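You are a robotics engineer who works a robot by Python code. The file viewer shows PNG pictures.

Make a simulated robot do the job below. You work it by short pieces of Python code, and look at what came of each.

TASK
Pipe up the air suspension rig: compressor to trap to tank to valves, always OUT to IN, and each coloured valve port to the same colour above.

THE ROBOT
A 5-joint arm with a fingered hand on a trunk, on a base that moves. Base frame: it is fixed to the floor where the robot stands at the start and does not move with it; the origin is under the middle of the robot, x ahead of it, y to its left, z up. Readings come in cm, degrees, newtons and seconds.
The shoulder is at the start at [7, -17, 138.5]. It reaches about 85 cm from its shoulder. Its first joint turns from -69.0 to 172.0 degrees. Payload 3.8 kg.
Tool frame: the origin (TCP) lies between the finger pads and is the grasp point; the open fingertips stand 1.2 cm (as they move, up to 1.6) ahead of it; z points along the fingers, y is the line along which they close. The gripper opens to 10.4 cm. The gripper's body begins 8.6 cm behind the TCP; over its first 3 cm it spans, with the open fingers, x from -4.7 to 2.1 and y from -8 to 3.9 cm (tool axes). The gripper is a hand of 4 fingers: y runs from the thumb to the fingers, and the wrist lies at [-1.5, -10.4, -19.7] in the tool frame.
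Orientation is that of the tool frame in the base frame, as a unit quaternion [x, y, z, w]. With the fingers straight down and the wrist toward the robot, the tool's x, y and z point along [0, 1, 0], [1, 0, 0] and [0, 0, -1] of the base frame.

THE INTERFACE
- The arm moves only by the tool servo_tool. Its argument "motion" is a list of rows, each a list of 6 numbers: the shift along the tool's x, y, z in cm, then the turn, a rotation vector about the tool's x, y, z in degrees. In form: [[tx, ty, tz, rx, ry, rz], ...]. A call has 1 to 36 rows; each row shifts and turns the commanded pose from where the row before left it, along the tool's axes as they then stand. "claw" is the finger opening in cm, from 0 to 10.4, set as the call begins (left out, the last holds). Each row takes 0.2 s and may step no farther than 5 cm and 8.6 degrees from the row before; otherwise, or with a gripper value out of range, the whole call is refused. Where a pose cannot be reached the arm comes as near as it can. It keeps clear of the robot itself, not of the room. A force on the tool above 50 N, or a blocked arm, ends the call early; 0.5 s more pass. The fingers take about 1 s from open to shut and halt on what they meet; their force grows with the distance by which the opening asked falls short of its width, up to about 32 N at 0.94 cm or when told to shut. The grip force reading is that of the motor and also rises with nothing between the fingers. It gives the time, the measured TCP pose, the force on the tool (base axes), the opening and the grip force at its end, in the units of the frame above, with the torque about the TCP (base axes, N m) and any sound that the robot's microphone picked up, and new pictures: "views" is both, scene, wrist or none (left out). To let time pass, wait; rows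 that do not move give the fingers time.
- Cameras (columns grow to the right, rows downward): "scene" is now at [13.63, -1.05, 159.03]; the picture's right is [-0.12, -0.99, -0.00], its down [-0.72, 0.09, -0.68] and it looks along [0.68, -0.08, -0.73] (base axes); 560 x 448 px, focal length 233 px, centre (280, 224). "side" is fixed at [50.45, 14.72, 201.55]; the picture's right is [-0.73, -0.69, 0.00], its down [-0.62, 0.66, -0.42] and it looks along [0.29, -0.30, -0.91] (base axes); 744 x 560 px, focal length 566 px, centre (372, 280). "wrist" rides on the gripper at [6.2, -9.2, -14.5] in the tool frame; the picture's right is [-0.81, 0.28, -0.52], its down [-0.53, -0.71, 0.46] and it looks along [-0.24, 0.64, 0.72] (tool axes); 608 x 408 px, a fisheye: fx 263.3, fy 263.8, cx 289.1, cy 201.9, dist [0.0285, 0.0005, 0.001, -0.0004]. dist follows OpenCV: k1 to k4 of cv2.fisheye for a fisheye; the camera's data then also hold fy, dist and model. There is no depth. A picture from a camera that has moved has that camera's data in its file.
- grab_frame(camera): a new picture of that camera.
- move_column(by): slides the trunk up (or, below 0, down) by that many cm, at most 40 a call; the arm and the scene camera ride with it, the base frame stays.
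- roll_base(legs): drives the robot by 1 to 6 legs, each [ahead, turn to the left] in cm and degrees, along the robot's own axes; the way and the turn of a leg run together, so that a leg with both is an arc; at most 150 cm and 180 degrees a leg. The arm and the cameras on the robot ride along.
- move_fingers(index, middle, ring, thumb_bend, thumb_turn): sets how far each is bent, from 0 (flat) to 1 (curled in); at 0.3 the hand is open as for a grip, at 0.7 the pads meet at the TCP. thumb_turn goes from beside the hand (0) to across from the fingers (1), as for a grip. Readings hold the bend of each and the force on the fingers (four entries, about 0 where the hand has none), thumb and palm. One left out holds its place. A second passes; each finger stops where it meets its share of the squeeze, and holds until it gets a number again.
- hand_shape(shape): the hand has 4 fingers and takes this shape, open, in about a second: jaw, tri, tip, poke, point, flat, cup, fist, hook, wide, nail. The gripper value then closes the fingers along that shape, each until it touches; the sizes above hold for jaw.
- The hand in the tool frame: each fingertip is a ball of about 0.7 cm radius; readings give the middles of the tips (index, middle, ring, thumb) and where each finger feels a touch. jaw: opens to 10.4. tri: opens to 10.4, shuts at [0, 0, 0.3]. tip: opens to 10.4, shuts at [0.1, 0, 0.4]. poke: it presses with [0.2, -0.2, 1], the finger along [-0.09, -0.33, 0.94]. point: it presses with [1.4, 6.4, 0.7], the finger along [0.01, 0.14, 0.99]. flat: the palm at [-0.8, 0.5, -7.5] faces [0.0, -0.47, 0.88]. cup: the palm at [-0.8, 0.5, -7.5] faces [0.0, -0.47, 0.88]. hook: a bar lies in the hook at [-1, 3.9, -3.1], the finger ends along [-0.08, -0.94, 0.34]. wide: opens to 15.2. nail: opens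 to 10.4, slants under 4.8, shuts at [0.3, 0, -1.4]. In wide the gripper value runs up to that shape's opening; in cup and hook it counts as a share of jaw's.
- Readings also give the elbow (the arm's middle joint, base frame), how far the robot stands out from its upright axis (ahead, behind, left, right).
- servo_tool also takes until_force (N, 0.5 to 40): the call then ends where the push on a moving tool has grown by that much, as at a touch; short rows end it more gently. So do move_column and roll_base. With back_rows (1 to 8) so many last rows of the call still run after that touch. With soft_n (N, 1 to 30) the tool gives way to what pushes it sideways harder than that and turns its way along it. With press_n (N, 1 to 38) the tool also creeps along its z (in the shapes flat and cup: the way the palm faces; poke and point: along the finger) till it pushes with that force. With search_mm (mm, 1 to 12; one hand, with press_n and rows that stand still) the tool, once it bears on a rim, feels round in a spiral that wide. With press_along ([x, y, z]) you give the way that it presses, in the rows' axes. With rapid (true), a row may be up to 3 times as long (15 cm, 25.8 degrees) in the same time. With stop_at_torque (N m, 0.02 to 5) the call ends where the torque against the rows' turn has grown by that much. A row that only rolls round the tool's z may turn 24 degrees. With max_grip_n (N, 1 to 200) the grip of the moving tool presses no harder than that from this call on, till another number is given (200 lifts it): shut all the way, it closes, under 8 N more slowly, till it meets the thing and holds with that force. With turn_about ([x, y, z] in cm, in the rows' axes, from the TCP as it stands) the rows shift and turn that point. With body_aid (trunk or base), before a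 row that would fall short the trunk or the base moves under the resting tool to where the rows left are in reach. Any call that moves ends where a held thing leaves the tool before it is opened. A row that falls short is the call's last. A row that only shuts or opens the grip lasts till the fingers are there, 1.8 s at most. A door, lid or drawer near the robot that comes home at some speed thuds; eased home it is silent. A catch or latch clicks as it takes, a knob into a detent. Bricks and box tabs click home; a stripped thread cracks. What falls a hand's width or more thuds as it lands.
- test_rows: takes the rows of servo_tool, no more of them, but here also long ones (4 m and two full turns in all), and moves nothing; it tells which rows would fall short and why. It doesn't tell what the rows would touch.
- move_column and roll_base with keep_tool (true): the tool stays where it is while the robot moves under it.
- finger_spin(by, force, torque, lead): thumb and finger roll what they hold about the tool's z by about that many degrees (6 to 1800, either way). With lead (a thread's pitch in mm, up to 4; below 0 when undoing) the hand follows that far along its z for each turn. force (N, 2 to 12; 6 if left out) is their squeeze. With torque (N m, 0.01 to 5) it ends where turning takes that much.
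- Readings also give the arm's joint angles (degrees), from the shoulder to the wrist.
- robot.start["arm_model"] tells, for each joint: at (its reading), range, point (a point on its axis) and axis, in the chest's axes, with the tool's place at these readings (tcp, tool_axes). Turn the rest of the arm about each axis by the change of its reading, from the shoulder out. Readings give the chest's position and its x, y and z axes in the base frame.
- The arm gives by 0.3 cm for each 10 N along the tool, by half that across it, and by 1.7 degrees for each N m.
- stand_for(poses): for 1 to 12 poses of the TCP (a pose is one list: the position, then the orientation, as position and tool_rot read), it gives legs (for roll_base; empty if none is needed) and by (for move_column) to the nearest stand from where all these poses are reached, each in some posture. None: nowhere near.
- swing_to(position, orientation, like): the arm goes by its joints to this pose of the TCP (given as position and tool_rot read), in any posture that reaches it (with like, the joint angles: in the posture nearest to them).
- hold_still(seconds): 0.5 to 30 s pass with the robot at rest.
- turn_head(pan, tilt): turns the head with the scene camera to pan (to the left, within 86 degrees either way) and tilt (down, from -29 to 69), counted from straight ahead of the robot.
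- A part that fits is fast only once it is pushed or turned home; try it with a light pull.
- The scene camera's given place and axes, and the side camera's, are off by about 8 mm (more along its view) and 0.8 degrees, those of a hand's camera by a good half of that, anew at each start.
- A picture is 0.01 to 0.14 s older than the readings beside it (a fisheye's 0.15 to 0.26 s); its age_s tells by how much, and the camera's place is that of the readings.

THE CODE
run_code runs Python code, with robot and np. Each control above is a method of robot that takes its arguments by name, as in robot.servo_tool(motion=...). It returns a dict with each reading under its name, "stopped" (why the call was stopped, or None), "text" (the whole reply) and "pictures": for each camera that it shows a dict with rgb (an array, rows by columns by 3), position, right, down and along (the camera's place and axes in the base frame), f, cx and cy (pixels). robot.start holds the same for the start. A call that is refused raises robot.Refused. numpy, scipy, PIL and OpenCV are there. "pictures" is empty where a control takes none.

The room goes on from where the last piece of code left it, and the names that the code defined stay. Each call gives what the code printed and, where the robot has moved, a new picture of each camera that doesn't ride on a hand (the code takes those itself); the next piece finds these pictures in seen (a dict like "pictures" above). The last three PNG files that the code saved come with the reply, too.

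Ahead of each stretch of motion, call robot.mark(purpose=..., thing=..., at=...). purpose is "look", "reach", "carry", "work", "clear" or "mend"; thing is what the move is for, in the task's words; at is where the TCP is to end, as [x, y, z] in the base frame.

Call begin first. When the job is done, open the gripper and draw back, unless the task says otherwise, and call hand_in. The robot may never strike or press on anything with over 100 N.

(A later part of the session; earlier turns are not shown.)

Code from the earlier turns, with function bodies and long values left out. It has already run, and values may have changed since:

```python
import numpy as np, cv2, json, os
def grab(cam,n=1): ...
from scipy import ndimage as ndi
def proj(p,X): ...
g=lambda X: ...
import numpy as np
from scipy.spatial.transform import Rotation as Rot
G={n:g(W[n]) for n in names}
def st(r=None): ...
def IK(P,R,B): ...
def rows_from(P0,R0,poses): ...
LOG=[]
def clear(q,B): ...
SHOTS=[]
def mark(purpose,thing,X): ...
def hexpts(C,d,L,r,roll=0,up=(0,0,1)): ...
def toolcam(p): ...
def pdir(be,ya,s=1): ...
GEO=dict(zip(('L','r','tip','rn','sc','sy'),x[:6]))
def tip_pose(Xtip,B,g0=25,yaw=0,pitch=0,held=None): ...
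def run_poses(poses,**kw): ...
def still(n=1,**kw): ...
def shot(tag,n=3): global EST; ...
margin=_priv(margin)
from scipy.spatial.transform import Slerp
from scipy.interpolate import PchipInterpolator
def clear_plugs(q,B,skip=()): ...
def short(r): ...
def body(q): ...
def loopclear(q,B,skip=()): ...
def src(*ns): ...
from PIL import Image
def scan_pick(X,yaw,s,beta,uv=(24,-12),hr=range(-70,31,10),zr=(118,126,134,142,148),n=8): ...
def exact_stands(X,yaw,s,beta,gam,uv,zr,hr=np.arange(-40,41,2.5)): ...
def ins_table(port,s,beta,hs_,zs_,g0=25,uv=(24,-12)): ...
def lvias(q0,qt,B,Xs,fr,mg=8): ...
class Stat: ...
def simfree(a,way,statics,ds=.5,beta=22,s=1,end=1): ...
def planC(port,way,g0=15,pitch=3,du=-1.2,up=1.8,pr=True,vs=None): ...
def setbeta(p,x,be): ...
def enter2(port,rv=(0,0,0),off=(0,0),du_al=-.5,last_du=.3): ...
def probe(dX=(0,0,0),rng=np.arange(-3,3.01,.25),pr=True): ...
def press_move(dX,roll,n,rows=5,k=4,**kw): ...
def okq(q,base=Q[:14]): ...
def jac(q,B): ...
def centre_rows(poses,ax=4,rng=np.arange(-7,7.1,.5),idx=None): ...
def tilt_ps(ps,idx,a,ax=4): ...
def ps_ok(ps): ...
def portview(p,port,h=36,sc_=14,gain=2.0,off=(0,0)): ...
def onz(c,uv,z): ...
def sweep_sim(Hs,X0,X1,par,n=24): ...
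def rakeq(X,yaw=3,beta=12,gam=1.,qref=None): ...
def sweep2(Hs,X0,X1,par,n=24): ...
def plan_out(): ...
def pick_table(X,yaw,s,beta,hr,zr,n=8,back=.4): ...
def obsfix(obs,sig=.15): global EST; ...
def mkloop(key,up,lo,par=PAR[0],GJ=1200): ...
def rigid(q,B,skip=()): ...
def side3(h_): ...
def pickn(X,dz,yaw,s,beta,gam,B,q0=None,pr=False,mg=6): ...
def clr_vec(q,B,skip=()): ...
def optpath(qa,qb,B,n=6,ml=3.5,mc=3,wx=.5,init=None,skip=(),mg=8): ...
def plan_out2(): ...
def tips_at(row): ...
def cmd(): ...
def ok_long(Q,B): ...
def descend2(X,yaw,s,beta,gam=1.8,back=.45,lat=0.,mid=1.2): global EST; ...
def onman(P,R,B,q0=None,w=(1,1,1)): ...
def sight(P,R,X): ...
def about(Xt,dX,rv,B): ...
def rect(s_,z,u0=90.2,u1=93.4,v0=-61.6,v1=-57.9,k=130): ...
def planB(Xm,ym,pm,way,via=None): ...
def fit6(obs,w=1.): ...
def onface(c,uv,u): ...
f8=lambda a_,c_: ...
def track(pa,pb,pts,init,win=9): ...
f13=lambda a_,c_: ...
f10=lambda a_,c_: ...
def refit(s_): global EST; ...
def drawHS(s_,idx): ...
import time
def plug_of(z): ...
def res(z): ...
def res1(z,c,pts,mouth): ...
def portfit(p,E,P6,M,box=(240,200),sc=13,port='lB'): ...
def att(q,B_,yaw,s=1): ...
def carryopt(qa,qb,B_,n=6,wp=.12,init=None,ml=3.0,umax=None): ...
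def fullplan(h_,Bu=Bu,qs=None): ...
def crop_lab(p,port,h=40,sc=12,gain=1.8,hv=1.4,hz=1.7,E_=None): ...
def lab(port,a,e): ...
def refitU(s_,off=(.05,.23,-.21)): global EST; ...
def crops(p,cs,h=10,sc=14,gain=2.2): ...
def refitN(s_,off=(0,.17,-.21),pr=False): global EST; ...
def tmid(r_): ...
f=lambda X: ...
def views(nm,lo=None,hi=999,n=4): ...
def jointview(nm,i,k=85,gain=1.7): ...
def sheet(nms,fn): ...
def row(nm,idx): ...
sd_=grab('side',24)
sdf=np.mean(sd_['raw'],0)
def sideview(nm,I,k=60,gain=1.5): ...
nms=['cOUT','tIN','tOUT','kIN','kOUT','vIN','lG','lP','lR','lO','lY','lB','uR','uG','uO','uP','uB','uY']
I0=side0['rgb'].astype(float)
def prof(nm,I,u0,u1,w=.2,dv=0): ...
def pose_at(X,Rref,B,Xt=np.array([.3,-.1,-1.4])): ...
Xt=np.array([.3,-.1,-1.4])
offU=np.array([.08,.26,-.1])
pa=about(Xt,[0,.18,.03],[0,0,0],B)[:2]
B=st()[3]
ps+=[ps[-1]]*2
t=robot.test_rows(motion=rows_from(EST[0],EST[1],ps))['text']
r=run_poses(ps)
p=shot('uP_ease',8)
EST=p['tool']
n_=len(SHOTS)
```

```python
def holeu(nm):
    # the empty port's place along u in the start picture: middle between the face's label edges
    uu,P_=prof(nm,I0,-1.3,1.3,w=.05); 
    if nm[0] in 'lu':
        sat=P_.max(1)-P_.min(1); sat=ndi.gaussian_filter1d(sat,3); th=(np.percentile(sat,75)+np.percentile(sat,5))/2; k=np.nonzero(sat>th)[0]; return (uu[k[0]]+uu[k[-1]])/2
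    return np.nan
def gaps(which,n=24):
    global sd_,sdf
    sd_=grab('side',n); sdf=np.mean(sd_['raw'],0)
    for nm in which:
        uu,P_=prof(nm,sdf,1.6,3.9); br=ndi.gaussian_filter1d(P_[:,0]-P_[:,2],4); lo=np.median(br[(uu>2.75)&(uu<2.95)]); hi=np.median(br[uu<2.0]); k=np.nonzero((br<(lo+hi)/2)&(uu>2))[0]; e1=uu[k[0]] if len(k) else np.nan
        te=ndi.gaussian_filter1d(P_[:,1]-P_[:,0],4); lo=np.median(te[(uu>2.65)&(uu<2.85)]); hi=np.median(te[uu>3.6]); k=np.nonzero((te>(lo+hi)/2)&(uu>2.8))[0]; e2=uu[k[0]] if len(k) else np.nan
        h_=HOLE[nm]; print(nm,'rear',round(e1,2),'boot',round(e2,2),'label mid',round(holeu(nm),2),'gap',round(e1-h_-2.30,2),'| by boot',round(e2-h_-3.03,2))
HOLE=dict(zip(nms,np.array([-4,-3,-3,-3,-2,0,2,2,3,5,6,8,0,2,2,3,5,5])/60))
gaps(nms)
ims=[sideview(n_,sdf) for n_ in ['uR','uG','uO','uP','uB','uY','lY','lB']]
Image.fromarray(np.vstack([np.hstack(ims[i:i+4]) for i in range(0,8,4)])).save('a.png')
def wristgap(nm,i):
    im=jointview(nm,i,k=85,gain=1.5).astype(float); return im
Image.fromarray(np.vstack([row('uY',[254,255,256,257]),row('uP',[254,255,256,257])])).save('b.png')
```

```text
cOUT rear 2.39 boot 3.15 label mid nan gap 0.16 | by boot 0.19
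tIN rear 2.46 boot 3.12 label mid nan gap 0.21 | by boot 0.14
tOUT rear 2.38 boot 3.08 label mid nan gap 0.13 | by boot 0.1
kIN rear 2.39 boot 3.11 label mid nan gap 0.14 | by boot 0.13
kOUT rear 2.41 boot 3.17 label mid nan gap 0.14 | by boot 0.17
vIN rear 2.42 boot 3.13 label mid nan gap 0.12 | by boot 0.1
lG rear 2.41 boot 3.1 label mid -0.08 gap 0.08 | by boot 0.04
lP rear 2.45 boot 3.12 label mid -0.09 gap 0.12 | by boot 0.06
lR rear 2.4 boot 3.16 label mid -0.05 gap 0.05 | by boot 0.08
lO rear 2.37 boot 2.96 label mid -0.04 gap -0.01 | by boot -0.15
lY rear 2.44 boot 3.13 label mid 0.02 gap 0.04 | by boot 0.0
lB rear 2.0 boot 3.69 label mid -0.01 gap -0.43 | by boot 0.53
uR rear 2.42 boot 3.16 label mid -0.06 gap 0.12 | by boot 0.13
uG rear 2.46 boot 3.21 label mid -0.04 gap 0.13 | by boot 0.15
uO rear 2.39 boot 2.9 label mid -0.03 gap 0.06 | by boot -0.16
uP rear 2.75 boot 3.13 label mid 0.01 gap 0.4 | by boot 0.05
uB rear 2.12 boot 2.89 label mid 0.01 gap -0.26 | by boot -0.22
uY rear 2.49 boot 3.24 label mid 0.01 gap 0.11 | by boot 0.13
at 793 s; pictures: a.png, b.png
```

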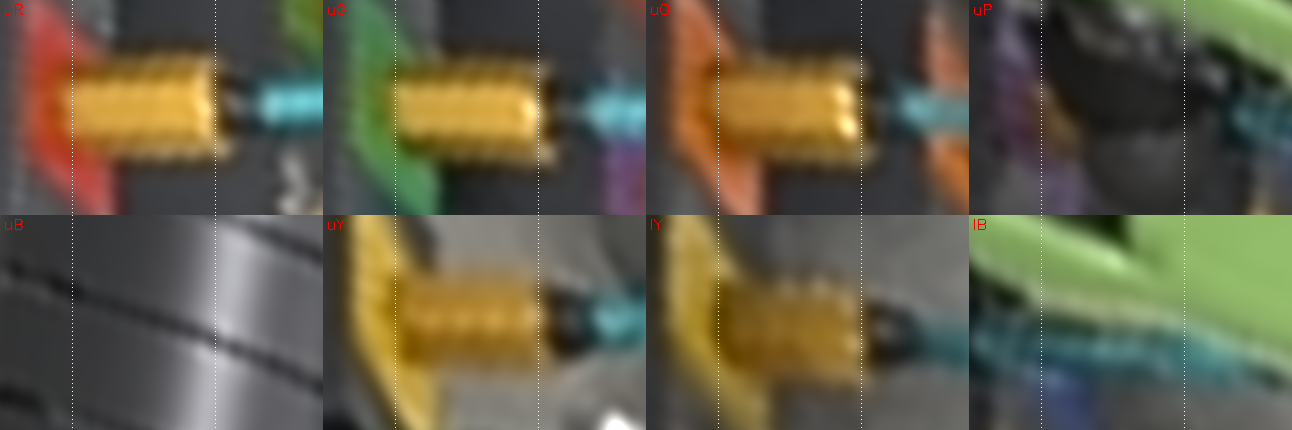

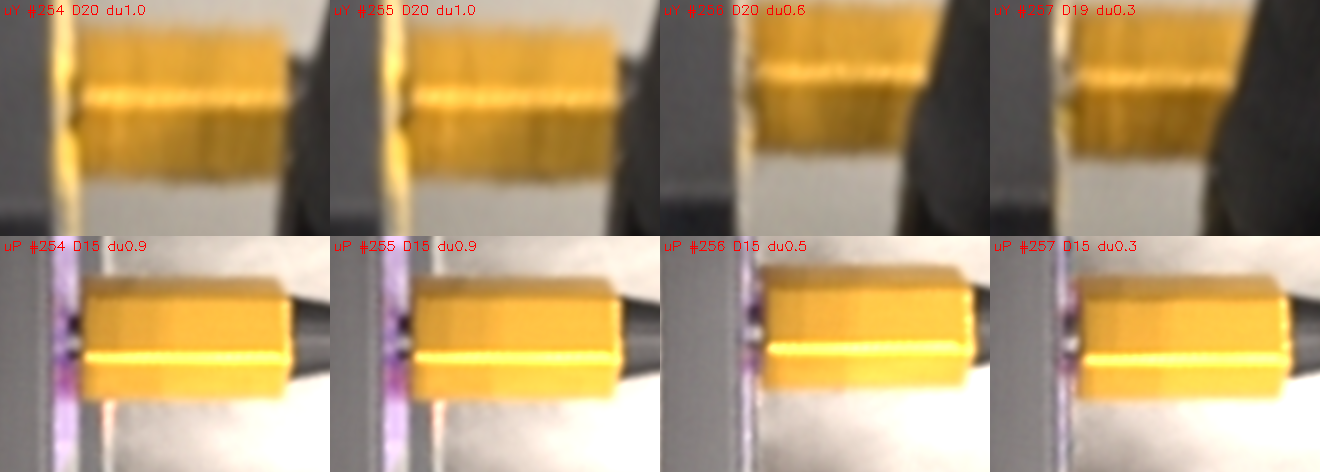

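```python
def show(t0,t1):
    for r_ in LOG:
        if t0<=r_['time_s']<=t1:
            m=tmid(r_); F=g(r_.get('mean force',r_['force']))
            print(r_['time_s'],g(r_['position']).round(2),'F',F.round(1),'w',r_['grip_width'],'tm',None if m is None else m[0].round(2),r_.get('heard',''),(r_['stopped'] or '')[:30])
    print()
show(266,279); show(122,131); show(158,167); show(658,686)
```

```text
266.7 [ 90.54 -37.3   86.95] F [-2.7  0.1 -1.4] w 0.8 tm [ 89.95 -36.93  87.58]  
269.0 [ 91.31 -37.3   86.85] F [-12.8   1.   -1.4] w 0.75 tm [ 90.49 -36.89  87.57]  
270.3 [ 91.45 -37.11  86.77] F [-17.2  -2.1  -1.2] w 0.72 tm [ 90.37 -36.73  87.51]  
271.2 [ 91.42 -37.13  86.8 ] F [-9.7 -1.8 -3.3] w 0.71 tm [ 90.41 -36.65  87.56]  
273.3 [ 91.46 -37.23  86.98] F [-2.5  0.2 -7.5] w 0.65 tm [ 90.42 -36.85  87.66]  
274.1 [ 91.57 -37.21  86.95] F [-10.4  -0.6  -6. ] w 0.69 tm [ 90.49 -36.84  87.63] snap 
275.7 [ 91.48 -37.28  86.89] F [ 3.7 -2.7 -5.8] w 0.51 tm [ 90.51 -36.9   87.51]  
278.3 [ 91.52 -37.24  86.87] F [-0.1 -0.7 -0.6] w 2.1 tm None  

122.9 [90.88 -5.4  86.77] F [-5.   2.  -6.5] w 0.65 tm [90.06 -5.1  87.37]  
124.5 [91.07 -5.35 86.88] F [-8.   1.3 -4.5] w 0.65 tm [90.18 -5.11 87.49]  
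126.2 [91.07 -5.47 87.12] F [-9.3 -1.5 -2.5] w 0.65 tm [90.26 -5.18 87.77]  
127.2 [91.43 -5.44 87.13] F [-9.9 -3.7 -2.3] w 0.65 tm [90.57 -5.16 87.79] snap 
128.8 [91.14 -5.42 87.09] F [ 2.7 -4.6 -2.4] w 0.47 tm [90.45 -5.22 87.85]  
130.7 [91.12 -5.42 87.16] F [-0.1 -0.6 -1.1] w 2.29 tm None  

158.9 [ 89.77 -24.09  86.8 ] F [-1.  -0.5  0.1] w 0.32 tm [ 89.87 -23.6   87.77]  stopped in row 9: the force on
160.1 [ 89.85 -24.1   86.74] F [-2.  -1.8 -1.3] w 0.35 tm [ 90.09 -23.6   87.69]  
162.1 [ 90.64 -24.02  86.72] F [-9.8 -1.3 -1.6] w 0.37 tm [ 90.66 -23.54  87.74]  
163.5 [ 90.78 -24.04  86.73] F [-14.5   0.5  -3.6] w 0.33 tm [ 90.85 -23.53  87.68] snap 
165.2 [ 90.62 -24.07  86.53] F [ 2.4 -1.3 -3.3] w 0.34 tm [ 90.89 -23.59  87.54]  
167.0 [ 90.41 -24.02  86.76] F [ 0.4 -0.  -0.4] w 2.4 tm None  

659.0 [ 91.01 -59.4   86.13] F [-10.2  -2.5  -4.3] w 0.64 tm [ 90.58 -59.91  87.43]  
661.0 [ 91.5  -59.41  86.22] F [-15.3  -4.8  -5.2] w 0.63 tm [ 91.02 -59.93  87.49] snap 
661.9 [ 91.31 -59.4   86.16] F [ 1.7 -4.6 -3.5] w 0.56 tm [ 90.94 -59.88  87.46]  
663.3 [ 90.89 -59.43  86.2 ] F [ 9.  -0.2 -2.1] w 0.48 tm [ 90.59 -59.89  87.47]  
664.4 [ 91.22 -59.51  86.21] F [-3.9  0.3 -2.4] w 0.47 tm [ 90.78 -60.05  87.49]  
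666.4 [ 91.66 -59.68  86.22] F [-16.2  -2.3  -3.2] w 0.51 tm [ 91.03 -60.32  87.45]  
667.3 [ 91.48 -59.45  86.06] F [-3.6 -6.6 -3.7] w 0.5 tm [ 90.91 -60.02  87.33]  
669.1 [ 90.95 -59.45  86.48] F [ 6.1 -2.3 -0.5] w 0.68 tm [ 90.48 -59.96  87.76]  
670.0 [ 91.   -59.61  86.25] F [ 5.7 -2.7 -2.1] w 0.5 tm [ 90.73 -60.07  87.39]  
670.7 [ 91.3  -59.72  86.26] F [-10.8  -3.2  -3.1] w 0.43 tm [ 90.95 -60.2   87.32]  
672.4 [ 91.64 -59.36  86.26] F [-21.   -9.2  -3.4] w 0.54 tm [ 90.97 -59.95  87.37]  
673.9 [ 91.43 -59.31  86.35] F [-0.7 -5.5 -3.6] w 0.42 tm [ 90.96 -59.83  87.57]  
675.7 [ 91.07 -59.72  86.31] F [-0.2 -0.8  1.2] w 1.91 tm None  
677.3 [ 91.07 -59.4   86.43] F [-0.5 -1.5  0.7] w 0.67 tm [ 90.93 -59.83  87.54]  
678.8 [ 90.65 -59.53  86.28] F [ 8.8 -0.8  0.8] w 0.53 tm [ 90.59 -59.92  87.48]  
680.0 [ 89.67 -59.54  86.19] F [ 0.  -0.7  0.1] w 0.57 tm [ 89.48 -59.96  87.5 ] pop 
681.7 [ 90.59 -59.41  86.02] F [-6.2 -1.4 -0.4] w 0.6 tm [ 90.33 -59.83  87.22]  
683.5 [ 91.45 -59.43  86.18] F [-17.5  -4.5  -0.4] w 0.67 tm [ 91.1  -59.95  87.43] snap 
685.0 [ 91.24 -59.43  86.21] F [ 4.  -1.7 -0. ] w 0.61 tm [ 90.99 -59.91  87.47]
at 793 s; pictures: none, as the robot has not moved
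```

```python
mark('clear','purple hose plug in the upper purple port',EST[0]+[-1,0,3])
r=still(1,claw=2.3); print(r['finger forces'])
EST=cmd(); B=st()[3]; X0=EST[0]+EST[1]@Xt; up0=-EST[1][:,2]
ps=[pose_at(X0+d_,EST[1],B) for d_ in (up0*.45,up0*1.1,up0*1.9+[0,.1,0],up0*2.6+[0,.3,.1],up0*3+[0,.5,.2])]
for P_,R_ in ps:
    q_=IK(P_+offU,R_,B)[0]; print((P_+R_@Xt).round(2),q_.round(0),clear(q_,B),clear_plugs(q_,B)[:2])
t=robot.test_rows(motion=rows_from(EST[0],EST[1],ps))['text']; assert t.startswith('every row'),t
r=run_poses(ps)
p=shot('uP_after',12); EST=p['tool']; n_=len(SHOTS)-1
Image.fromarray(np.clip(p['rgb']*1.3,0,255).astype(np.uint8)).resize((1216,816),Image.BICUBIC).save('w.png')
Image.fromarray(np.vstack([np.hstack([jointview(k_,n_,gain=1.6) for k_ in ('uO','uP','uB','uY')]),np.hstack([jointview(k_,n_,gain=1.6) for k_ in ('lP','lR','lO','lY')])])).save('a.png')
gaps(['uO','uP','uY'])
```

```text
t=794.1 stop=None P=[ 90.87 -56.71  98.78] q=[ 46.1  28.   60.1 -86.8  83.9] B=[ 23.99 -12.04   2.03 130.95] F=[ 0.4 -0.3 -0.3] w=2.34 gf=0.0 {'mean force': [1.04, 0.32, 1.26], "joints allow a turn about the tool's z of": [0.0, 0.0]}
[0.0, 0.0, 0.1, 0.1, 0.1, 0.0]
   cmd-EST [-0.22  0.04 -0.04] [ 0.08 -0.01  0.06]
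[ 90.39 -57.01 100.59] [ 46.  28.  62. -88.  84.] (0.96, 2, 11) (0.43, 'uP')
[ 90.17 -57.15 101.18] [ 46.  28.  63. -89.  84.] (1.19, 2, 11) (0.64, 'uP')
[ 89.9  -57.22 101.91] [ 45.  29.  64. -90.  83.] (1.46, 2, 11) (1.03, 'uP')
[ 89.66 -57.18 102.65] [ 45.  29.  66. -92.  83.] (1.7, 2, 11) (1.51, 'uP')
[ 89.52 -57.07 103.12] [ 45.  29.  67. -93.  83.] (1.87, 2, 11) (1.81, 'uP')
t=795.5 stop=None P=[ 89.73 -56.97 101.78] q=[ 45.4  29.4  66.8 -92.5  83.2] B=[ 24.   -12.02   2.03 130.95] F=[-0.9 -0.1 -0.3] w=2.29 gf=0.0 {"joints allow a turn about the tool's z of": [0.0, 0.0]}
   err [ 0.02 -0.1   0.07] [ 0.04  0.01 -0.23]
uO rear 2.39 boot 2.91 label mid -0.03 gap 0.06 | by boot -0.15
uP rear 2.77 boot 3.22 label mid 0.01 gap 0.42 | by boot 0.14
uY rear 2.48 boot 2.8 label mid 0.01 gap 0.1 | by boot -0.31
at 795 s; pictures: scene, side, w.png, a.png
```

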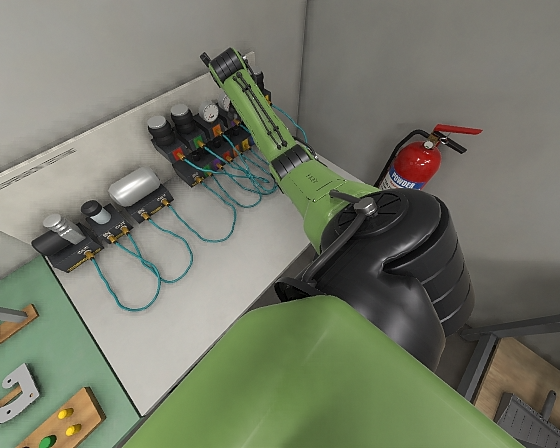

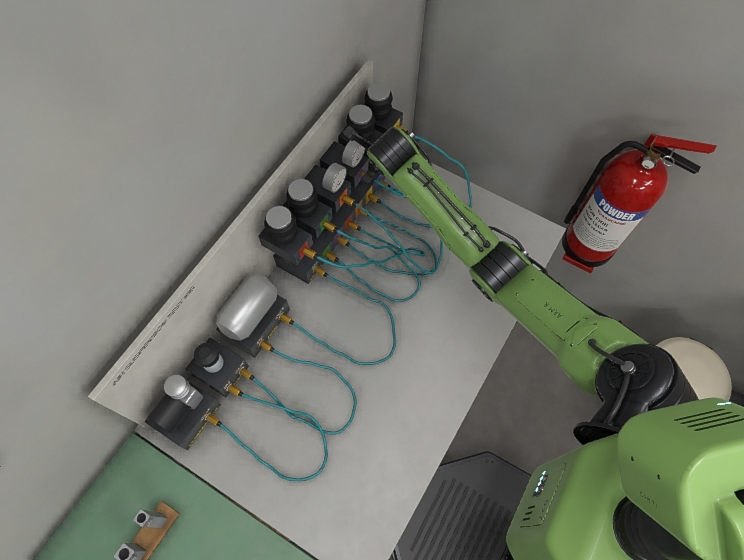

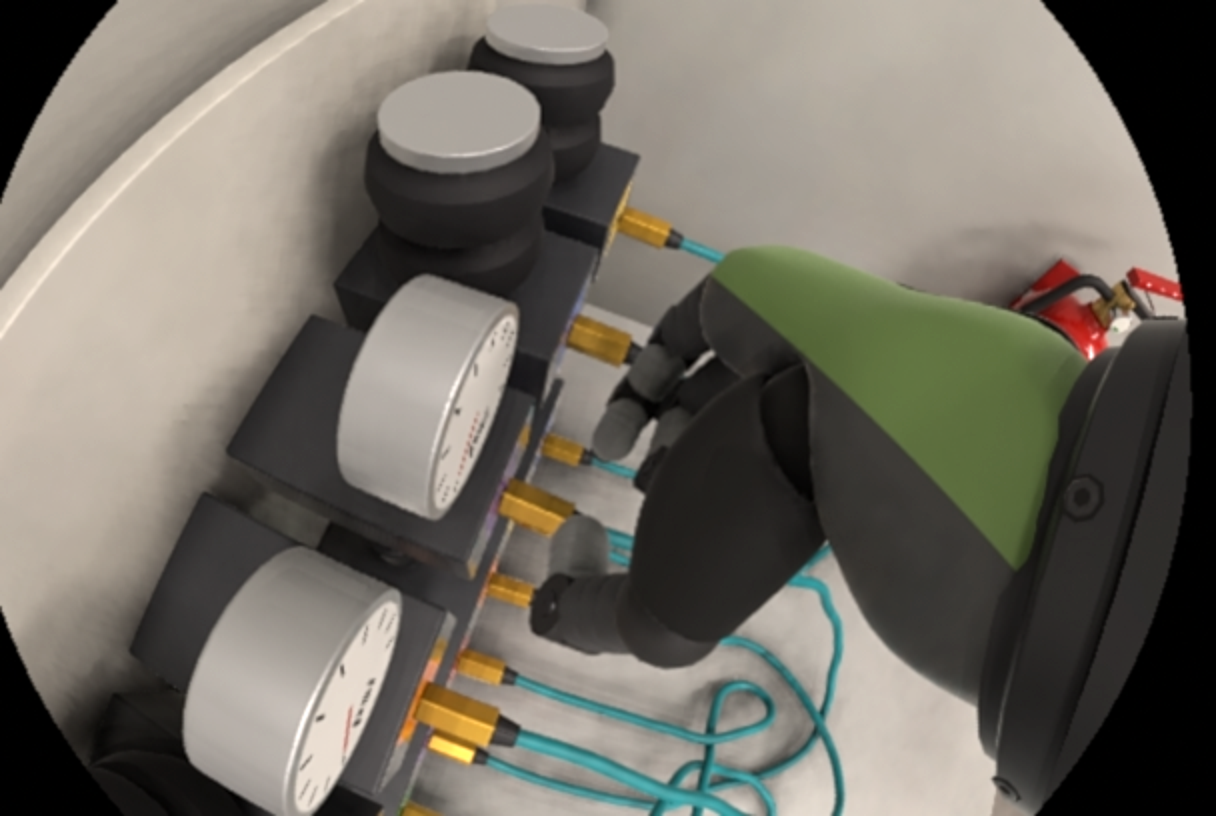

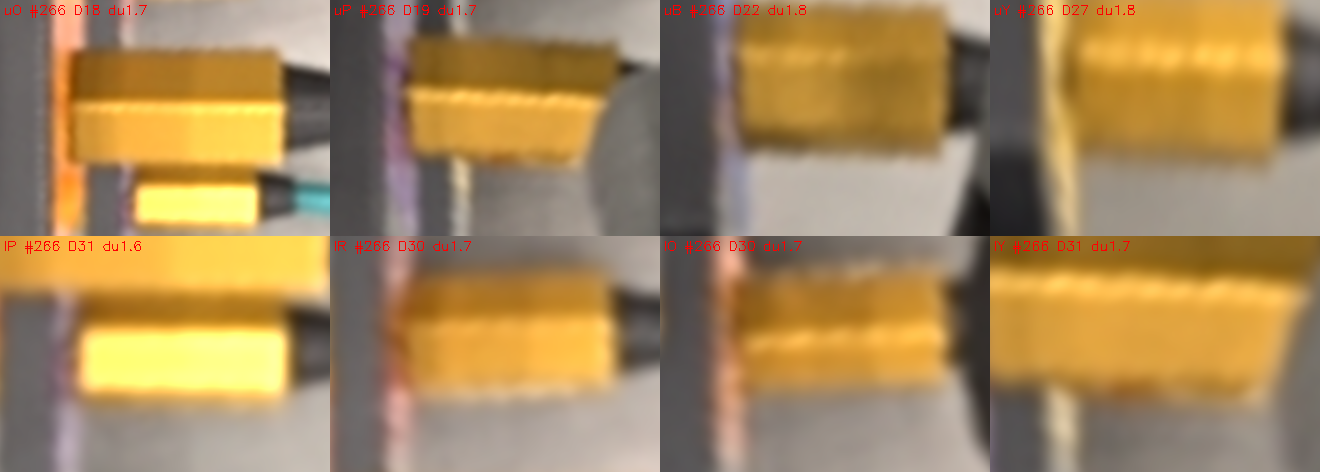

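```python
B=st()[3]
def held(s,be): return dict(C=np.array([.25,-.08,-1.45])+.36*pdir(be,0,s),d=pdir(be,0,s),s=s)
def press_table(port,ss,bes,hs_,zs_,n=6,skipL=()):
    out=[]
    for s in ss:
      for be in bes:
        for z_ in zs_:
          for h_ in hs_:
            B_=np.array([B[0],B[1],h_,z_],float); o=tip_pose(G[port]+[1,0,0],B_,5,held=held(s,be))
            if o is None: continue
            q_=o['q']; cb=clear(q_,B_); cp=clear_plugs(q_,B_,skip=(port,)); cl=loopclear(q_,B_,skipL); 
            sc_=min(cb[0]+.25,1)+min(cp[0],1)*1.5+min(cl[0],1.5)*.5-max(0,8-margin(q_))*.2-max(0,4-body(q_))*.3-max(0,30-q_[2])*.05
            out.append((round(sc_,2),s,be,h_,z_,round(o['gam']),q_.round(0).astype(int).tolist(),cb,cp[:2],cl[:3],round(body(q_))))
    out.sort(key=lambda a:-a[0]); print(port)
    for o in out[:n]: print('   ',*o)
t0=time.time()
press_table('uY',(1,),(22,26,30),(2,),(130.9,),skipL=('Y',))
press_table('uG',(1,),(18,22,26),(2,8,14,20),(130.9,),skipL=('G',))
press_table('uR',(1,),(18,22,26),(2,8,14,20,26),(130.9,),skipL=('R',))
print(time.time()-t0)
```

```text
uY
    3.09 1 30 2 130.9 4 [51, 37, 37, -57, 80] (0.59, 2, 11) (2.17, 'uB') (2.6, 'B', 9) 54
    2.69 1 26 2 130.9 9 [61, 37, 22, -55, 74] (0.57, 2, 11) (2.33, 'uB') (2.7, 'B', 9) 55
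uG
    3.2 1 26 20 130.9 5 [22, 39, 92, -101, 109] (0.7, 2, 11) (1.33, 'uO') (1.8, 'O', 1) 48
    3.17 1 22 20 130.9 5 [24, 38, 90, -103, 105] (0.67, 2, 11) (1.34, 'uO') (1.8, 'O', 1) 48
    3.15 1 18 20 130.9 6 [27, 37, 87, -106, 102] (0.65, 2, 11) (1.33, 'uO') (1.9, 'O', 1) 48
    2.98 1 18 14 130.9 13 [34, 30, 83, -104, 98] (0.65, 2, 11) (0.89, 'uO') (1.5, 'O', 1) 44
    2.97 1 22 14 130.9 12 [31, 31, 86, -102, 101] (0.67, 2, 11) (0.9, 'uO') (1.4, 'O', 1) 43
    2.96 1 26 14 130.9 12 [29, 31, 89, -100, 104] (0.7, 2, 11) (0.91, 'uO') (1.3, 'O', 1) 42
uR
    3.15 1 26 26 130.9 7 [19, 39, 98, -107, 116] (0.74, 2, 11) (1.24, 'uG') (1.5, 'G', 1) 48
    2.8 1 26 20 130.9 14 [25, 31, 95, -106, 112] (0.74, 2, 11) (0.84, 'uG') (1.1, 'G', 1) 41
    2.63 1 22 26 130.9 6 [22, 38, 95, -110, 112] (0.72, 2, 11) (1.27, 'uG') (1.6, 'G', 1) 47
    2.58 1 22 20 130.9 13 [28, 31, 92, -108, 108] (0.72, 2, 11) (0.84, 'uG') (1.2, 'G', 1) 42
    2.54 1 26 2 130.9 31 [39, 10, 81, -100, 102] (0.74, 2, 11) (0.7, 'uG') (1.0, 'G', 28) 24
    2.45 1 22 2 130.9 31 [42, 10, 78, -102, 99] (0.72, 2, 11) (0.65, 'uG') (1.0, 'G', 28) 25
1.1313676834106445
at 795 s; pictures: none, as the robot has not moved
```

```python
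t0=time.time()
for nm in ('lP','lG','vIN'):
    press_table(nm,(1,-1),(22,30,38),(-4,4,12,20,28,36),(122,130.9),n=6)
print(time.time()-t0)
```

```text
lP
    -0.66 1 38 36 122 -16 [-19, 64, 94, -89, 150] (0.77, 2, 9) (-0.84, 'lG') (-0.8, 'R', 15) 70
    -0.74 1 30 20 122 3 [15, 42, 89, -89, 115] (0.73, 2, 9) (-0.48, 'lG') (-2.0, 'R', 15) 50
    -1.03 1 30 36 122 -19 [-12, 61, 92, -94, 137] (0.73, 2, 9) (-0.97, 'lG') (-1.1, 'R', 15) 71
    -1.14 1 30 28 130.9 0 [2, 46, 79, -76, 128] (0.73, 2, 9) (-0.61, 'lG') (-2.4, 'R', 15) 56
    -1.34 1 30 20 130.9 8 [13, 37, 76, -75, 118] (0.73, 2, 9) (-0.75, 'lR') (-2.4, 'G', 15) 46
    -1.39 1 38 20 122 5 [10, 44, 92, -83, 124] (0.77, 2, 9) (-0.59, 'lR') (-3.0, 'R', 15) 53
lG
    -0.26 1 30 36 122 -13 [-7, 57, 95, -98, 135] (0.73, 2, 9) (-0.86, 'vIN') (0.1, 'G', 5) 67
    -0.33 1 38 36 122 -10 [-13, 60, 98, -93, 147] (0.77, 2, 9) (-0.82, 'vIN') (-0.2, 'G', 8) 70
    -0.45 1 38 28 122 1 [1, 50, 97, -89, 135] (0.77, 2, 9) (-0.63, 'vIN') (-1.0, 'R', 15) 60
    -0.46 1 38 36 130.9 1 [-12, 52, 86, -76, 150] (0.77, 2, 9) (-0.64, 'vIN') (-1.0, 'R', 15) 62
    -0.72 -1 22 36 122 83 [10, 47, 82, -97, -86] (-0.95, 1, 0) (-0.31, 'vIN') (0.9, 'G', 31) 56
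    -0.79 -1 22 36 130.9 77 [10, 42, 70, -83, -83] (-0.95, 1, 0) (-0.36, 'vIN') (0.9, 'G', 31) 51
vIN
    1.55 -1 22 20 122 59 [32, 26, 79, -98, -98] (-0.95, 1, 0) (1.73, 'uR') (1.8, 'R', 15) 38
    1.55 -1 22 28 122 68 [24, 35, 83, -100, -92] (-0.95, 1, 0) (2.93, 'lG') (3.4, 'G', 31) 44
    1.55 -1 22 36 122 78 [14, 43, 85, -101, -86] (-0.95, 1, 0) (2.62, 'kOUT') (3.6, 'G', 31) 51
    1.55 -1 22 28 130.9 64 [21, 31, 71, -85, -89] (-0.95, 1, 0) (2.82, 'lG') (3.0, 'R', 15) 40
    1.55 -1 22 36 130.9 73 [13, 38, 73, -87, -82] (-0.95, 1, 0) (3.09, 'lG') (3.5, 'G', 31) 47
    1.55 -1 30 20 122 62 [27, 26, 86, -94, -102] (-0.95, 1, 0) (1.83, 'uR') (2.2, 'R', 15) 37
8.573683738708496
at 795 s; pictures: none, as the robot has not moved
```

```python
def held(s,be): return dict(C=np.array([.25,-.08,-1.38])+.36*pdir(be,0,s),d=pdir(be,0,s),s=s)
def hop_poses(o,B,mid,off,step=2.2):
    """from the commanded pose over the points mid down to the pose o"""
    X0=EST[0]+EST[1]@Xt; X1=o['P']+o['R']@Xt; up1=-o['R'][:,2]
    K=np.array([X0]+list(mid)+[X1+up1*2.7,X1+up1*1.3,X1]); s=np.r_[0,np.cumsum(np.linalg.norm(np.diff(K,axis=0),axis=1))]
    fX=PchipInterpolator(s,K); sl=Slerp([0,1],Rot.from_matrix([EST[1],o['R']])); L=s[-1]; ang=np.degrees(Rot.from_matrix(EST[1].T@o['R']).magnitude())
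    n=int(max(np.ceil((L-3.3)/step),np.ceil(ang/5),2)); ss=list(np.r_[.8,np.linspace(.8,L-2.5,n+1)[1:]])+[L-1.55,L-.85,L-.35,L]
    return [pose_at(fX(a),sl(float(np.clip(a/(L-2.5),0,1))).as_matrix(),B) for a in ss]
def report(ps,B,off,port,skipL=()):
    for P_,R_ in ps:
        q_=IK(P_+off,R_,B)[0]; print((P_+R_@Xt).round(1),q_.round(0),clear(q_,B),clear_plugs(q_,B)[:2],loopclear(q_,B)[:2])
    t=robot.test_rows(motion=rows_from(EST[0],EST[1],ps))['text']; print(t[:200] if not t.startswith('every') else 'reach ok'); return t.startswith('every')
EST=cmd(); B=st()[3]; offU=np.array([.05,.27,-.08])
o=tip_pose(G['uY']+[.85,0,0]-offU,B,4,0,0,held=held(1,31)); oe=tip_pose(G['uY']+[1.8,0,0]-offU,B,4,0,0,held=held(1,31)); print(o['gam'],o['q'].round(0),oe['gam'],oe['q'].round(0))
ps=hop_poses(o,B,[[89.2,-64,103.6]],offU); ok=report(ps,B,offU,'uY')
```

```text
cmd-EST [ 0.02  0.12 -0.09] [-0.05 -0.03  0.23]
2.7069338442345448 [ 49.  37.  40. -56.  82.] 5.050166190030948 [ 55.  37.  31. -53.  80.]
[ 89.5 -57.8 103.2] [ 45.  30.  67. -92.  83.] (1.97, 2, 11) (2.41, 'uP') (2.7, 'P')
[ 89.3 -59.9 103.5] [ 44.  31.  67. -89.  83.] (2.21, 2, 11) (2.18, 'uB') (2.2, 'B')
[ 89.2 -61.9 103.6] [ 44.  33.  66. -86.  83.] (2.39, 2, 11) (1.97, 'uB') (2.3, 'B')
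[ 89.2 -63.9 103.6] [ 43.  35.  65. -82.  83.] (2.48, 2, 11) (2.35, 'uB') (2.6, 'B')
[ 89.2 -66.3 103.5] [ 43.  36.  62. -77.  83.] (2.5, 2, 11) (2.39, 'uB') (2.8, 'B')
[ 89.2 -69.  103.3] [ 44.  38.  58. -72.  83.] (2.44, 2, 11) (1.98, 'uY') (2.4, 'Y')
[ 89.3 -71.1 102.9] [ 44.  39.  53. -66.  82.] (2.31, 2, 11) (1.8, 'uY') (2.1, 'Y')
[ 89.4 -71.8 102.3] [ 44.  39.  52. -63.  83.] (2.13, 2, 11) (1.71, 'uY') (1.8, 'Y')
[ 89.9 -71.8 101.5] [ 46.  38.  48. -61.  83.] (1.57, 2, 11) (0.91, 'uY') (1.1, 'Y')
[ 90.3 -71.7 100.8] [ 47.  38.  45. -59.  82.] (1.19, 2, 11) (0.29, 'uY') (0.4, 'Y')
[ 90.5 -71.7 100.4] [ 48.  38.  42. -58.  82.] (0.93, 2, 11) (-0.14, 'uY') (-0.0, 'Y')
[ 90.7 -71.7 100.1] [ 49.  37.  41. -57.  82.] (0.75, 2, 11) (-0.44, 'uY') (-0.3, 'Y')
reach ok
at 795 s; pictures: scene, side
```

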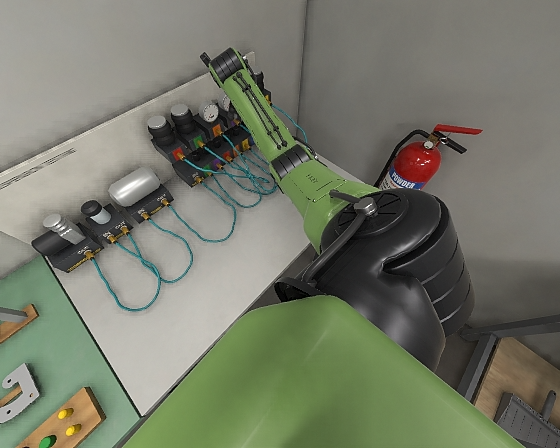

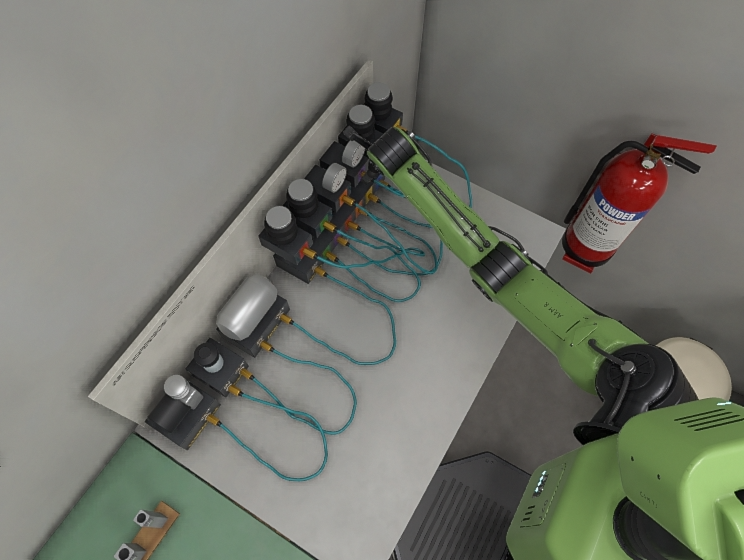

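```python
def held(s,be,zc=-1.38): return dict(C=np.array([.25,-.08,zc])+.36*pdir(be,0,s),d=pdir(be,0,s),s=s)
o=tip_pose(G['uY']+[.85,0,0]-offU,B,4,0,0,held=held(1,29.5,-1.28)); oe=tip_pose(G['uY']+[1.8,0,0]-offU,B,4,0,0,held=held(1,29.5,-1.28)); print(o['gam'],o['q'].round(0),oe['gam'],oe['q'].round(0))
ps=hop_poses(o,B,[[89.2,-64,103.6]],offU); ok=report(ps[-3:],B,offU,'uY') ; assert robot.test_rows(motion=rows_from(EST[0],EST[1],ps))['text'].startswith('every')
mark('work','yellow hose plug, to press it fully home in the upper yellow port',o['P'])
r=run_poses(ps); print(r['finger forces'],short(r))
def seeplug(tag,port,off,gap=.14):
    global p,EST
    p=shot(tag,8); EST=p['tool']
    Ct0=EST[1].T@(G[port]-[1.195+gap,0,0]-EST[0]-off); d0=EST[1].T@[1,0,0]; print('expected Ct',Ct0.round(2))
    c=toolcam(p); im=np.array(Image.fromarray(np.clip(p['rgb']*1.8,0,255).astype(np.uint8)).crop((240,195,330,285)).resize((90*12,90*12),Image.BICUBIC)); f=lambda X:tuple(int(round(v)) for v in (proj(c,X)-[240,195])*12)
    for X in hexpts(Ct0,d0,GEO['L'],GEO['r'],0,(0,0,-1)): cv2.circle(im,f(X),3,(255,0,0),-1)
    cv2.drawMarker(im,f(Ct0),(0,0,255),cv2.MARKER_CROSS,16,2); print('centre px',f(Ct0)); Image.fromarray(im).save('w2.png'); return Ct0
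Ct0=seeplug('uY_open','uY',offU)
```

```text
3.5237481282913325 [ 51.  37.  38. -57.  80.] 6.431749032175107 [ 58.  37.  27. -53.  78.]
[ 90.3 -71.8 100.9] [ 49.  38.  43. -60.  81.] (1.22, 2, 11) (0.48, 'uY') (0.6, 'Y')
[ 90.5 -71.7 100.5] [ 50.  37.  40. -59.  81.] (0.97, 2, 11) (0.05, 'uY') (0.1, 'Y')
[ 90.7 -71.7 100.2] [ 51.  37.  38. -58.  80.] (0.8, 2, 11) (-0.26, 'uY') (-0.1, 'Y')
reach ok
t=798.4 stop=None P=[ 91.01 -71.89  98.81] q=[ 51.2  37.4  37.5 -57.1  79.8] B=[ 23.97 -12.04   2.03 130.95] F=[ 0.4 -0.2  0.2] w=2.29 gf=0.1 {"joints allow a turn about the tool's z of": [0.0, 0.0]}
   err [-0.1  -0.15 -0.02] [-0.09  0.01  0.03]
[0.1, 0.1, 0.1, 0.1, 0.1, 0.1] False
expected Ct [ 0.66 -0.23 -1.06]
centre px (587, 620)
at 798 s; pictures: scene, side, w2.png
```

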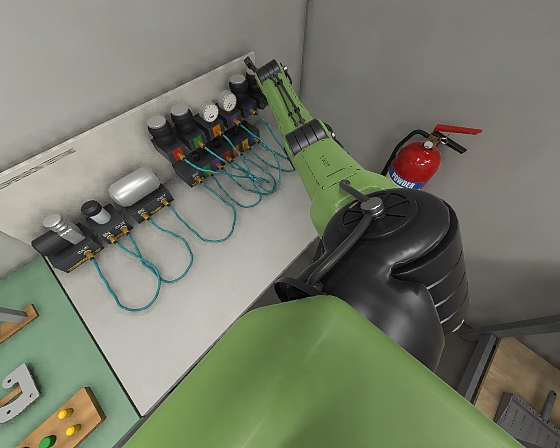

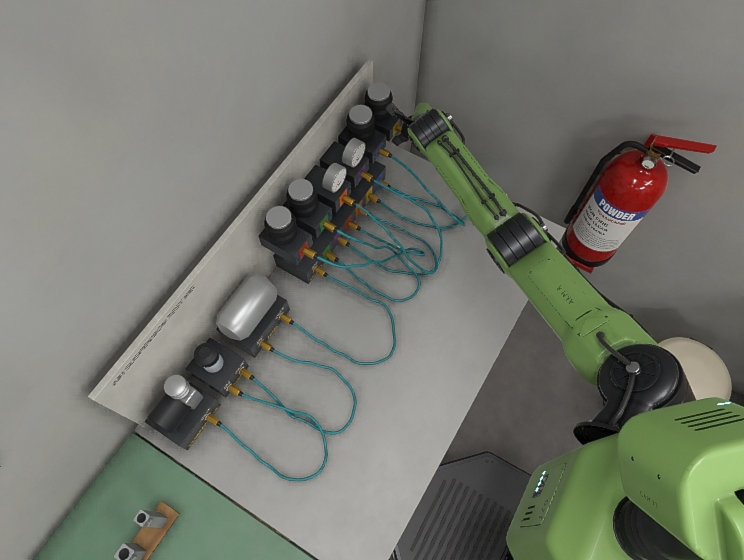

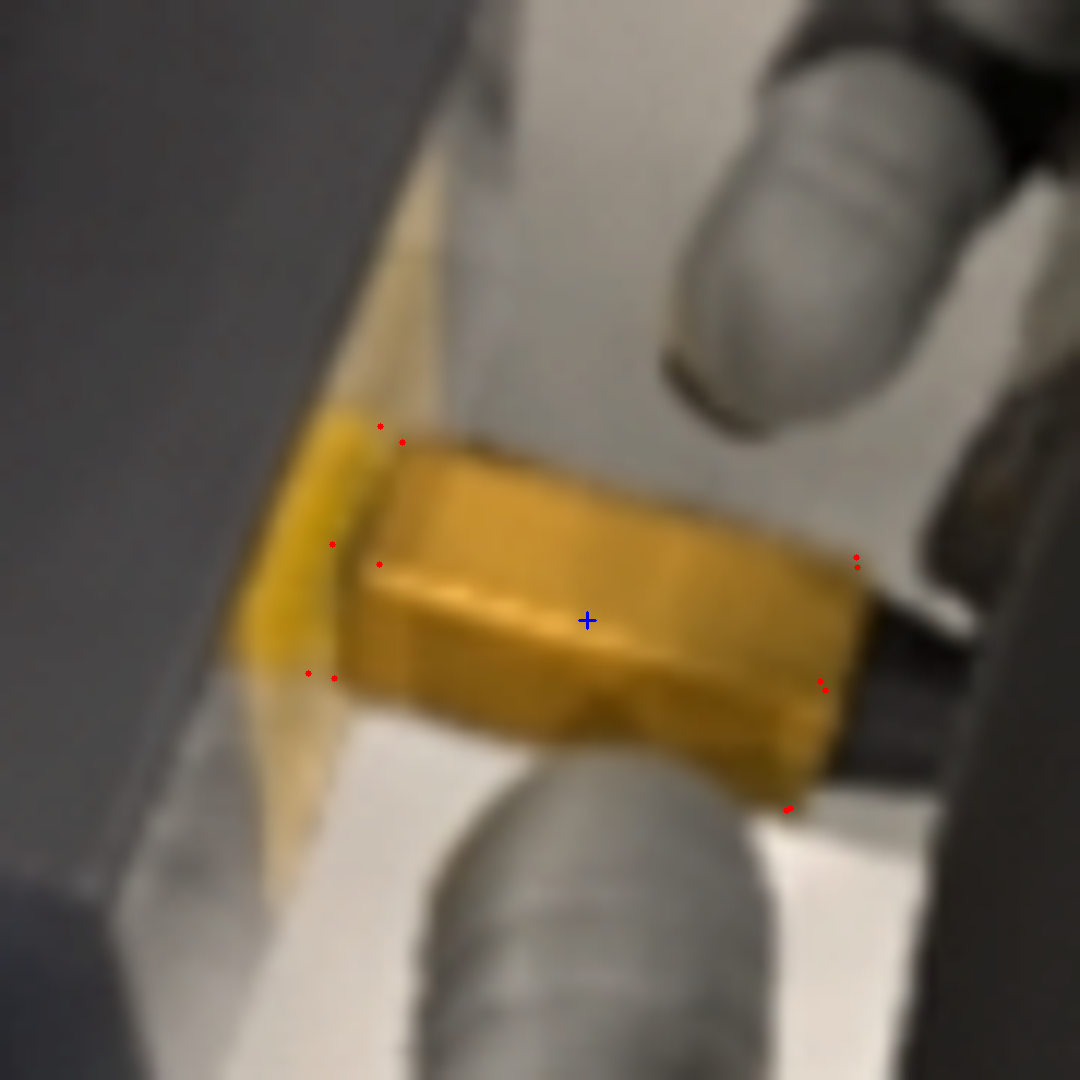

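```python
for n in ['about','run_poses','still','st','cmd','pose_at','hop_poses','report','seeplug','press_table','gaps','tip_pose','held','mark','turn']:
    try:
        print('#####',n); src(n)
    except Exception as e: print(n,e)
print(st())
print(G)
```

```text
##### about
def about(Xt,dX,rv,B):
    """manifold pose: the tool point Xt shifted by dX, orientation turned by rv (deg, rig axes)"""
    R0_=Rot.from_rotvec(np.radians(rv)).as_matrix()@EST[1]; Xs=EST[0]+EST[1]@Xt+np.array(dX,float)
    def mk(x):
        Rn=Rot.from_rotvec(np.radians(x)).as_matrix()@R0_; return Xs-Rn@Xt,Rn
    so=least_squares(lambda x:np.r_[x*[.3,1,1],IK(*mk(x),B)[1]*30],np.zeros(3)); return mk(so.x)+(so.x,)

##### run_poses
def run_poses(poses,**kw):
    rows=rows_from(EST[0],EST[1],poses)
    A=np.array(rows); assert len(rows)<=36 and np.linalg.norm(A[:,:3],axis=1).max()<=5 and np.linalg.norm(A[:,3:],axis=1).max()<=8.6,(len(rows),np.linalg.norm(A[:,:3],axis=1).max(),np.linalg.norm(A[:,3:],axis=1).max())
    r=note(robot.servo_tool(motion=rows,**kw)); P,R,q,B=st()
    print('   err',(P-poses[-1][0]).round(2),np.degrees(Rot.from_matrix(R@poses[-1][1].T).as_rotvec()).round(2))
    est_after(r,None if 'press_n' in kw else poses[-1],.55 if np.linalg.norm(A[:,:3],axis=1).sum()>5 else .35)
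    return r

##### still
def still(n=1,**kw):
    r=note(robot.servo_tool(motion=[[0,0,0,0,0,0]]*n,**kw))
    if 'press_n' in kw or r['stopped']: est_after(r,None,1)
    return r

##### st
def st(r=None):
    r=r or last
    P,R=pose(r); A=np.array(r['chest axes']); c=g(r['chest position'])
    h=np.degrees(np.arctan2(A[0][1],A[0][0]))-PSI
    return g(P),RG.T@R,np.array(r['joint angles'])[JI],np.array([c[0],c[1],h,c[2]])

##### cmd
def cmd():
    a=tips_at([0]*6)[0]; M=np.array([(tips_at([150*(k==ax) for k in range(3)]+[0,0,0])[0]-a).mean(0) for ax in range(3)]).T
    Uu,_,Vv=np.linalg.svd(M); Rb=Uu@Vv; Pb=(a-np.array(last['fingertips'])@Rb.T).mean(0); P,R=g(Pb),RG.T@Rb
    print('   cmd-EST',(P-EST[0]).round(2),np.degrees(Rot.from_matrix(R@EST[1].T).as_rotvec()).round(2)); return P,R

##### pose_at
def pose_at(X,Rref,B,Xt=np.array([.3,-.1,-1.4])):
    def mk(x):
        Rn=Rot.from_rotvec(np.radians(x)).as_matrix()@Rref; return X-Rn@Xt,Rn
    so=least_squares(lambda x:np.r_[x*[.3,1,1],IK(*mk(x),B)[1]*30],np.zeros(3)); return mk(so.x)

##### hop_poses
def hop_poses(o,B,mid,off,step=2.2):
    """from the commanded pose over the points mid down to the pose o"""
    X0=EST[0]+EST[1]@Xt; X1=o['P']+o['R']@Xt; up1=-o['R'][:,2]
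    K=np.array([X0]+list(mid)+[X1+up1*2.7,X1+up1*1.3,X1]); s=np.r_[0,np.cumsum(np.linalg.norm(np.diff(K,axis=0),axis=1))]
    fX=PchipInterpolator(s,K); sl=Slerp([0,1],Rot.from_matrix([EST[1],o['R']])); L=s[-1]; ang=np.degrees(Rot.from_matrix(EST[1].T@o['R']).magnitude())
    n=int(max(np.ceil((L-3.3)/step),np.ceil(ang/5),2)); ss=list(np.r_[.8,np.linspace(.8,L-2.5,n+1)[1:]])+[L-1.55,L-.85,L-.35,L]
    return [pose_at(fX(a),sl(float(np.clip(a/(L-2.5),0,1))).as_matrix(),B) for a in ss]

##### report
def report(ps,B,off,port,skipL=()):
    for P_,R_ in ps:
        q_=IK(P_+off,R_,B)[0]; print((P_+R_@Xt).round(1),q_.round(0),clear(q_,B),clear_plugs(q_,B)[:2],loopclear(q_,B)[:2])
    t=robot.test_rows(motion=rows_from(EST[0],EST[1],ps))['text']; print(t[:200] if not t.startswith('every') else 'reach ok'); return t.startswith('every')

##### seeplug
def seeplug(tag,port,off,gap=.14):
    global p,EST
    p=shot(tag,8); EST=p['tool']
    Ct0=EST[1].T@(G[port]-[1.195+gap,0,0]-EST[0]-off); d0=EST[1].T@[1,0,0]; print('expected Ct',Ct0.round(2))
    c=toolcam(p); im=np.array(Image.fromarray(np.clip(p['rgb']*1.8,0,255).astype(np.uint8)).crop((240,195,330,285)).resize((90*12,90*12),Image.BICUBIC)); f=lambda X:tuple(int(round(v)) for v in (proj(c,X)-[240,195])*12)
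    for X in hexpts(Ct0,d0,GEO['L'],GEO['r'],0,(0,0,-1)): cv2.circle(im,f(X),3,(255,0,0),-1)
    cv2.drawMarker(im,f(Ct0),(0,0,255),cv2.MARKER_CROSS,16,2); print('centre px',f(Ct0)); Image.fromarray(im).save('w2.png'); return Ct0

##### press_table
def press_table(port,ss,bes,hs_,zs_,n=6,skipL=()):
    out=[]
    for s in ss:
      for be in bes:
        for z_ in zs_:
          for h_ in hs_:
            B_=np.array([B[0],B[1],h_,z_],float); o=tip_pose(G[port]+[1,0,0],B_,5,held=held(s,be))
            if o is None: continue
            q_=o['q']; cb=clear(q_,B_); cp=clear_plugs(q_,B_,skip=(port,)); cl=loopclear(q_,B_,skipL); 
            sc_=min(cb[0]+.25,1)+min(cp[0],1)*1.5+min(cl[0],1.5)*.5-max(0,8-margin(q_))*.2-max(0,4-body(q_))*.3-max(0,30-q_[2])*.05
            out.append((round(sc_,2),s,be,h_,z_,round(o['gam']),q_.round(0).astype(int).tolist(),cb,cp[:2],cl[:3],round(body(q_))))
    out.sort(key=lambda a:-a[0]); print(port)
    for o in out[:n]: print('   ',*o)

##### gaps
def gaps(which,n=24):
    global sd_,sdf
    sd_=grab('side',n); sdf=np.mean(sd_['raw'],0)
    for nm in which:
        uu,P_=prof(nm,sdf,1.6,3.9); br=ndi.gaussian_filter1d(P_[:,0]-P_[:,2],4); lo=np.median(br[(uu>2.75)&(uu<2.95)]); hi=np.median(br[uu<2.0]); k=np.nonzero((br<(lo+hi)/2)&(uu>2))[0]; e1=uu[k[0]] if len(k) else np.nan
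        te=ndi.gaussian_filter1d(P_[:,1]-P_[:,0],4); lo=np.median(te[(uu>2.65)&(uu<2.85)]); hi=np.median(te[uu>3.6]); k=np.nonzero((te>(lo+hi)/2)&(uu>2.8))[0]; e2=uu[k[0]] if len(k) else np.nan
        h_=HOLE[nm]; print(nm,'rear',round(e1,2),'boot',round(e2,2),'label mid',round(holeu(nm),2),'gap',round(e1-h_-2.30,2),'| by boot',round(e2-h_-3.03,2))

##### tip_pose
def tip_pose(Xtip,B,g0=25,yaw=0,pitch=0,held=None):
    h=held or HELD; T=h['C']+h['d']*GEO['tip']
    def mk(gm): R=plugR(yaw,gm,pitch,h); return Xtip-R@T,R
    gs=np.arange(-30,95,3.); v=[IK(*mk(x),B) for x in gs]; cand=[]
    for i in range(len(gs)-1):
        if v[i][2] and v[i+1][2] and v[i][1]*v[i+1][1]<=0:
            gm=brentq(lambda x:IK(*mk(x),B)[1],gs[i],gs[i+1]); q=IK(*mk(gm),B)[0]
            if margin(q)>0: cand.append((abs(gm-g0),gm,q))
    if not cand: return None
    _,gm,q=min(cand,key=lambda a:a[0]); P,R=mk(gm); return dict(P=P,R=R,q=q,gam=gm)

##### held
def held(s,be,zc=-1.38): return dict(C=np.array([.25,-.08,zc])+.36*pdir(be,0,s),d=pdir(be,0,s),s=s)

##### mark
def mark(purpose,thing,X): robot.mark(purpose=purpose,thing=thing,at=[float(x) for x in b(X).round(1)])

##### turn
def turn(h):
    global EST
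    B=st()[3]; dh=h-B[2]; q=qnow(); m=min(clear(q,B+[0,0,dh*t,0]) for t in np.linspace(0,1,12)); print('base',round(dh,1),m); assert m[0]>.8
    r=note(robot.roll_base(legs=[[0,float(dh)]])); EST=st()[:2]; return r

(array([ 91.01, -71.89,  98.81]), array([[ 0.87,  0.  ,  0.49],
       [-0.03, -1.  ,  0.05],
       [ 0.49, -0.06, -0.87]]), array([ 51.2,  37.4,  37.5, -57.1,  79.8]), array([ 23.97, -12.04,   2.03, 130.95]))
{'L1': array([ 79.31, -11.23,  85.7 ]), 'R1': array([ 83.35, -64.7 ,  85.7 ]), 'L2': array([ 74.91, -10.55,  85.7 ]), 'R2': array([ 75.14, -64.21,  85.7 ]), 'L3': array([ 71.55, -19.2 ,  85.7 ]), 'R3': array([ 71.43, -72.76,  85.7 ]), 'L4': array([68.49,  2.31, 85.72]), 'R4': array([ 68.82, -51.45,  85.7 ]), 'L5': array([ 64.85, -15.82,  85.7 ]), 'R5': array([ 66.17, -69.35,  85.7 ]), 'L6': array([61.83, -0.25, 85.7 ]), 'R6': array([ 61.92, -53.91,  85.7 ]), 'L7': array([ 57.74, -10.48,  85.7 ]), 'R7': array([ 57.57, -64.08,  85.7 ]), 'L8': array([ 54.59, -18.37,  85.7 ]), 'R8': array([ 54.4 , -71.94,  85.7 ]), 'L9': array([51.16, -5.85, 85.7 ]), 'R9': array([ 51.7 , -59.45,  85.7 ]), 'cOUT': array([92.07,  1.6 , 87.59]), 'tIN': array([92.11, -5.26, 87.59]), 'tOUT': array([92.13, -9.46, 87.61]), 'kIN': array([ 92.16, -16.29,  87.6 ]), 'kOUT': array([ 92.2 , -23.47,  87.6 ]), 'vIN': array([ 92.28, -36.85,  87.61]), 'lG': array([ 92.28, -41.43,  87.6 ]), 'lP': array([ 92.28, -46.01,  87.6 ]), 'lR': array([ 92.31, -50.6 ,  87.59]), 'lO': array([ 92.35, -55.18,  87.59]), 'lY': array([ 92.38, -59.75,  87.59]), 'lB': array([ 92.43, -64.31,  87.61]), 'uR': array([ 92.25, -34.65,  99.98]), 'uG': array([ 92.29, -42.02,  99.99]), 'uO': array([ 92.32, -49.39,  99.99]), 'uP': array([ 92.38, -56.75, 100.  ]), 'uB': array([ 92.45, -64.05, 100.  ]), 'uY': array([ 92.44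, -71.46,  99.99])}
at 798 s; pictures: none, as the robot has not moved
```

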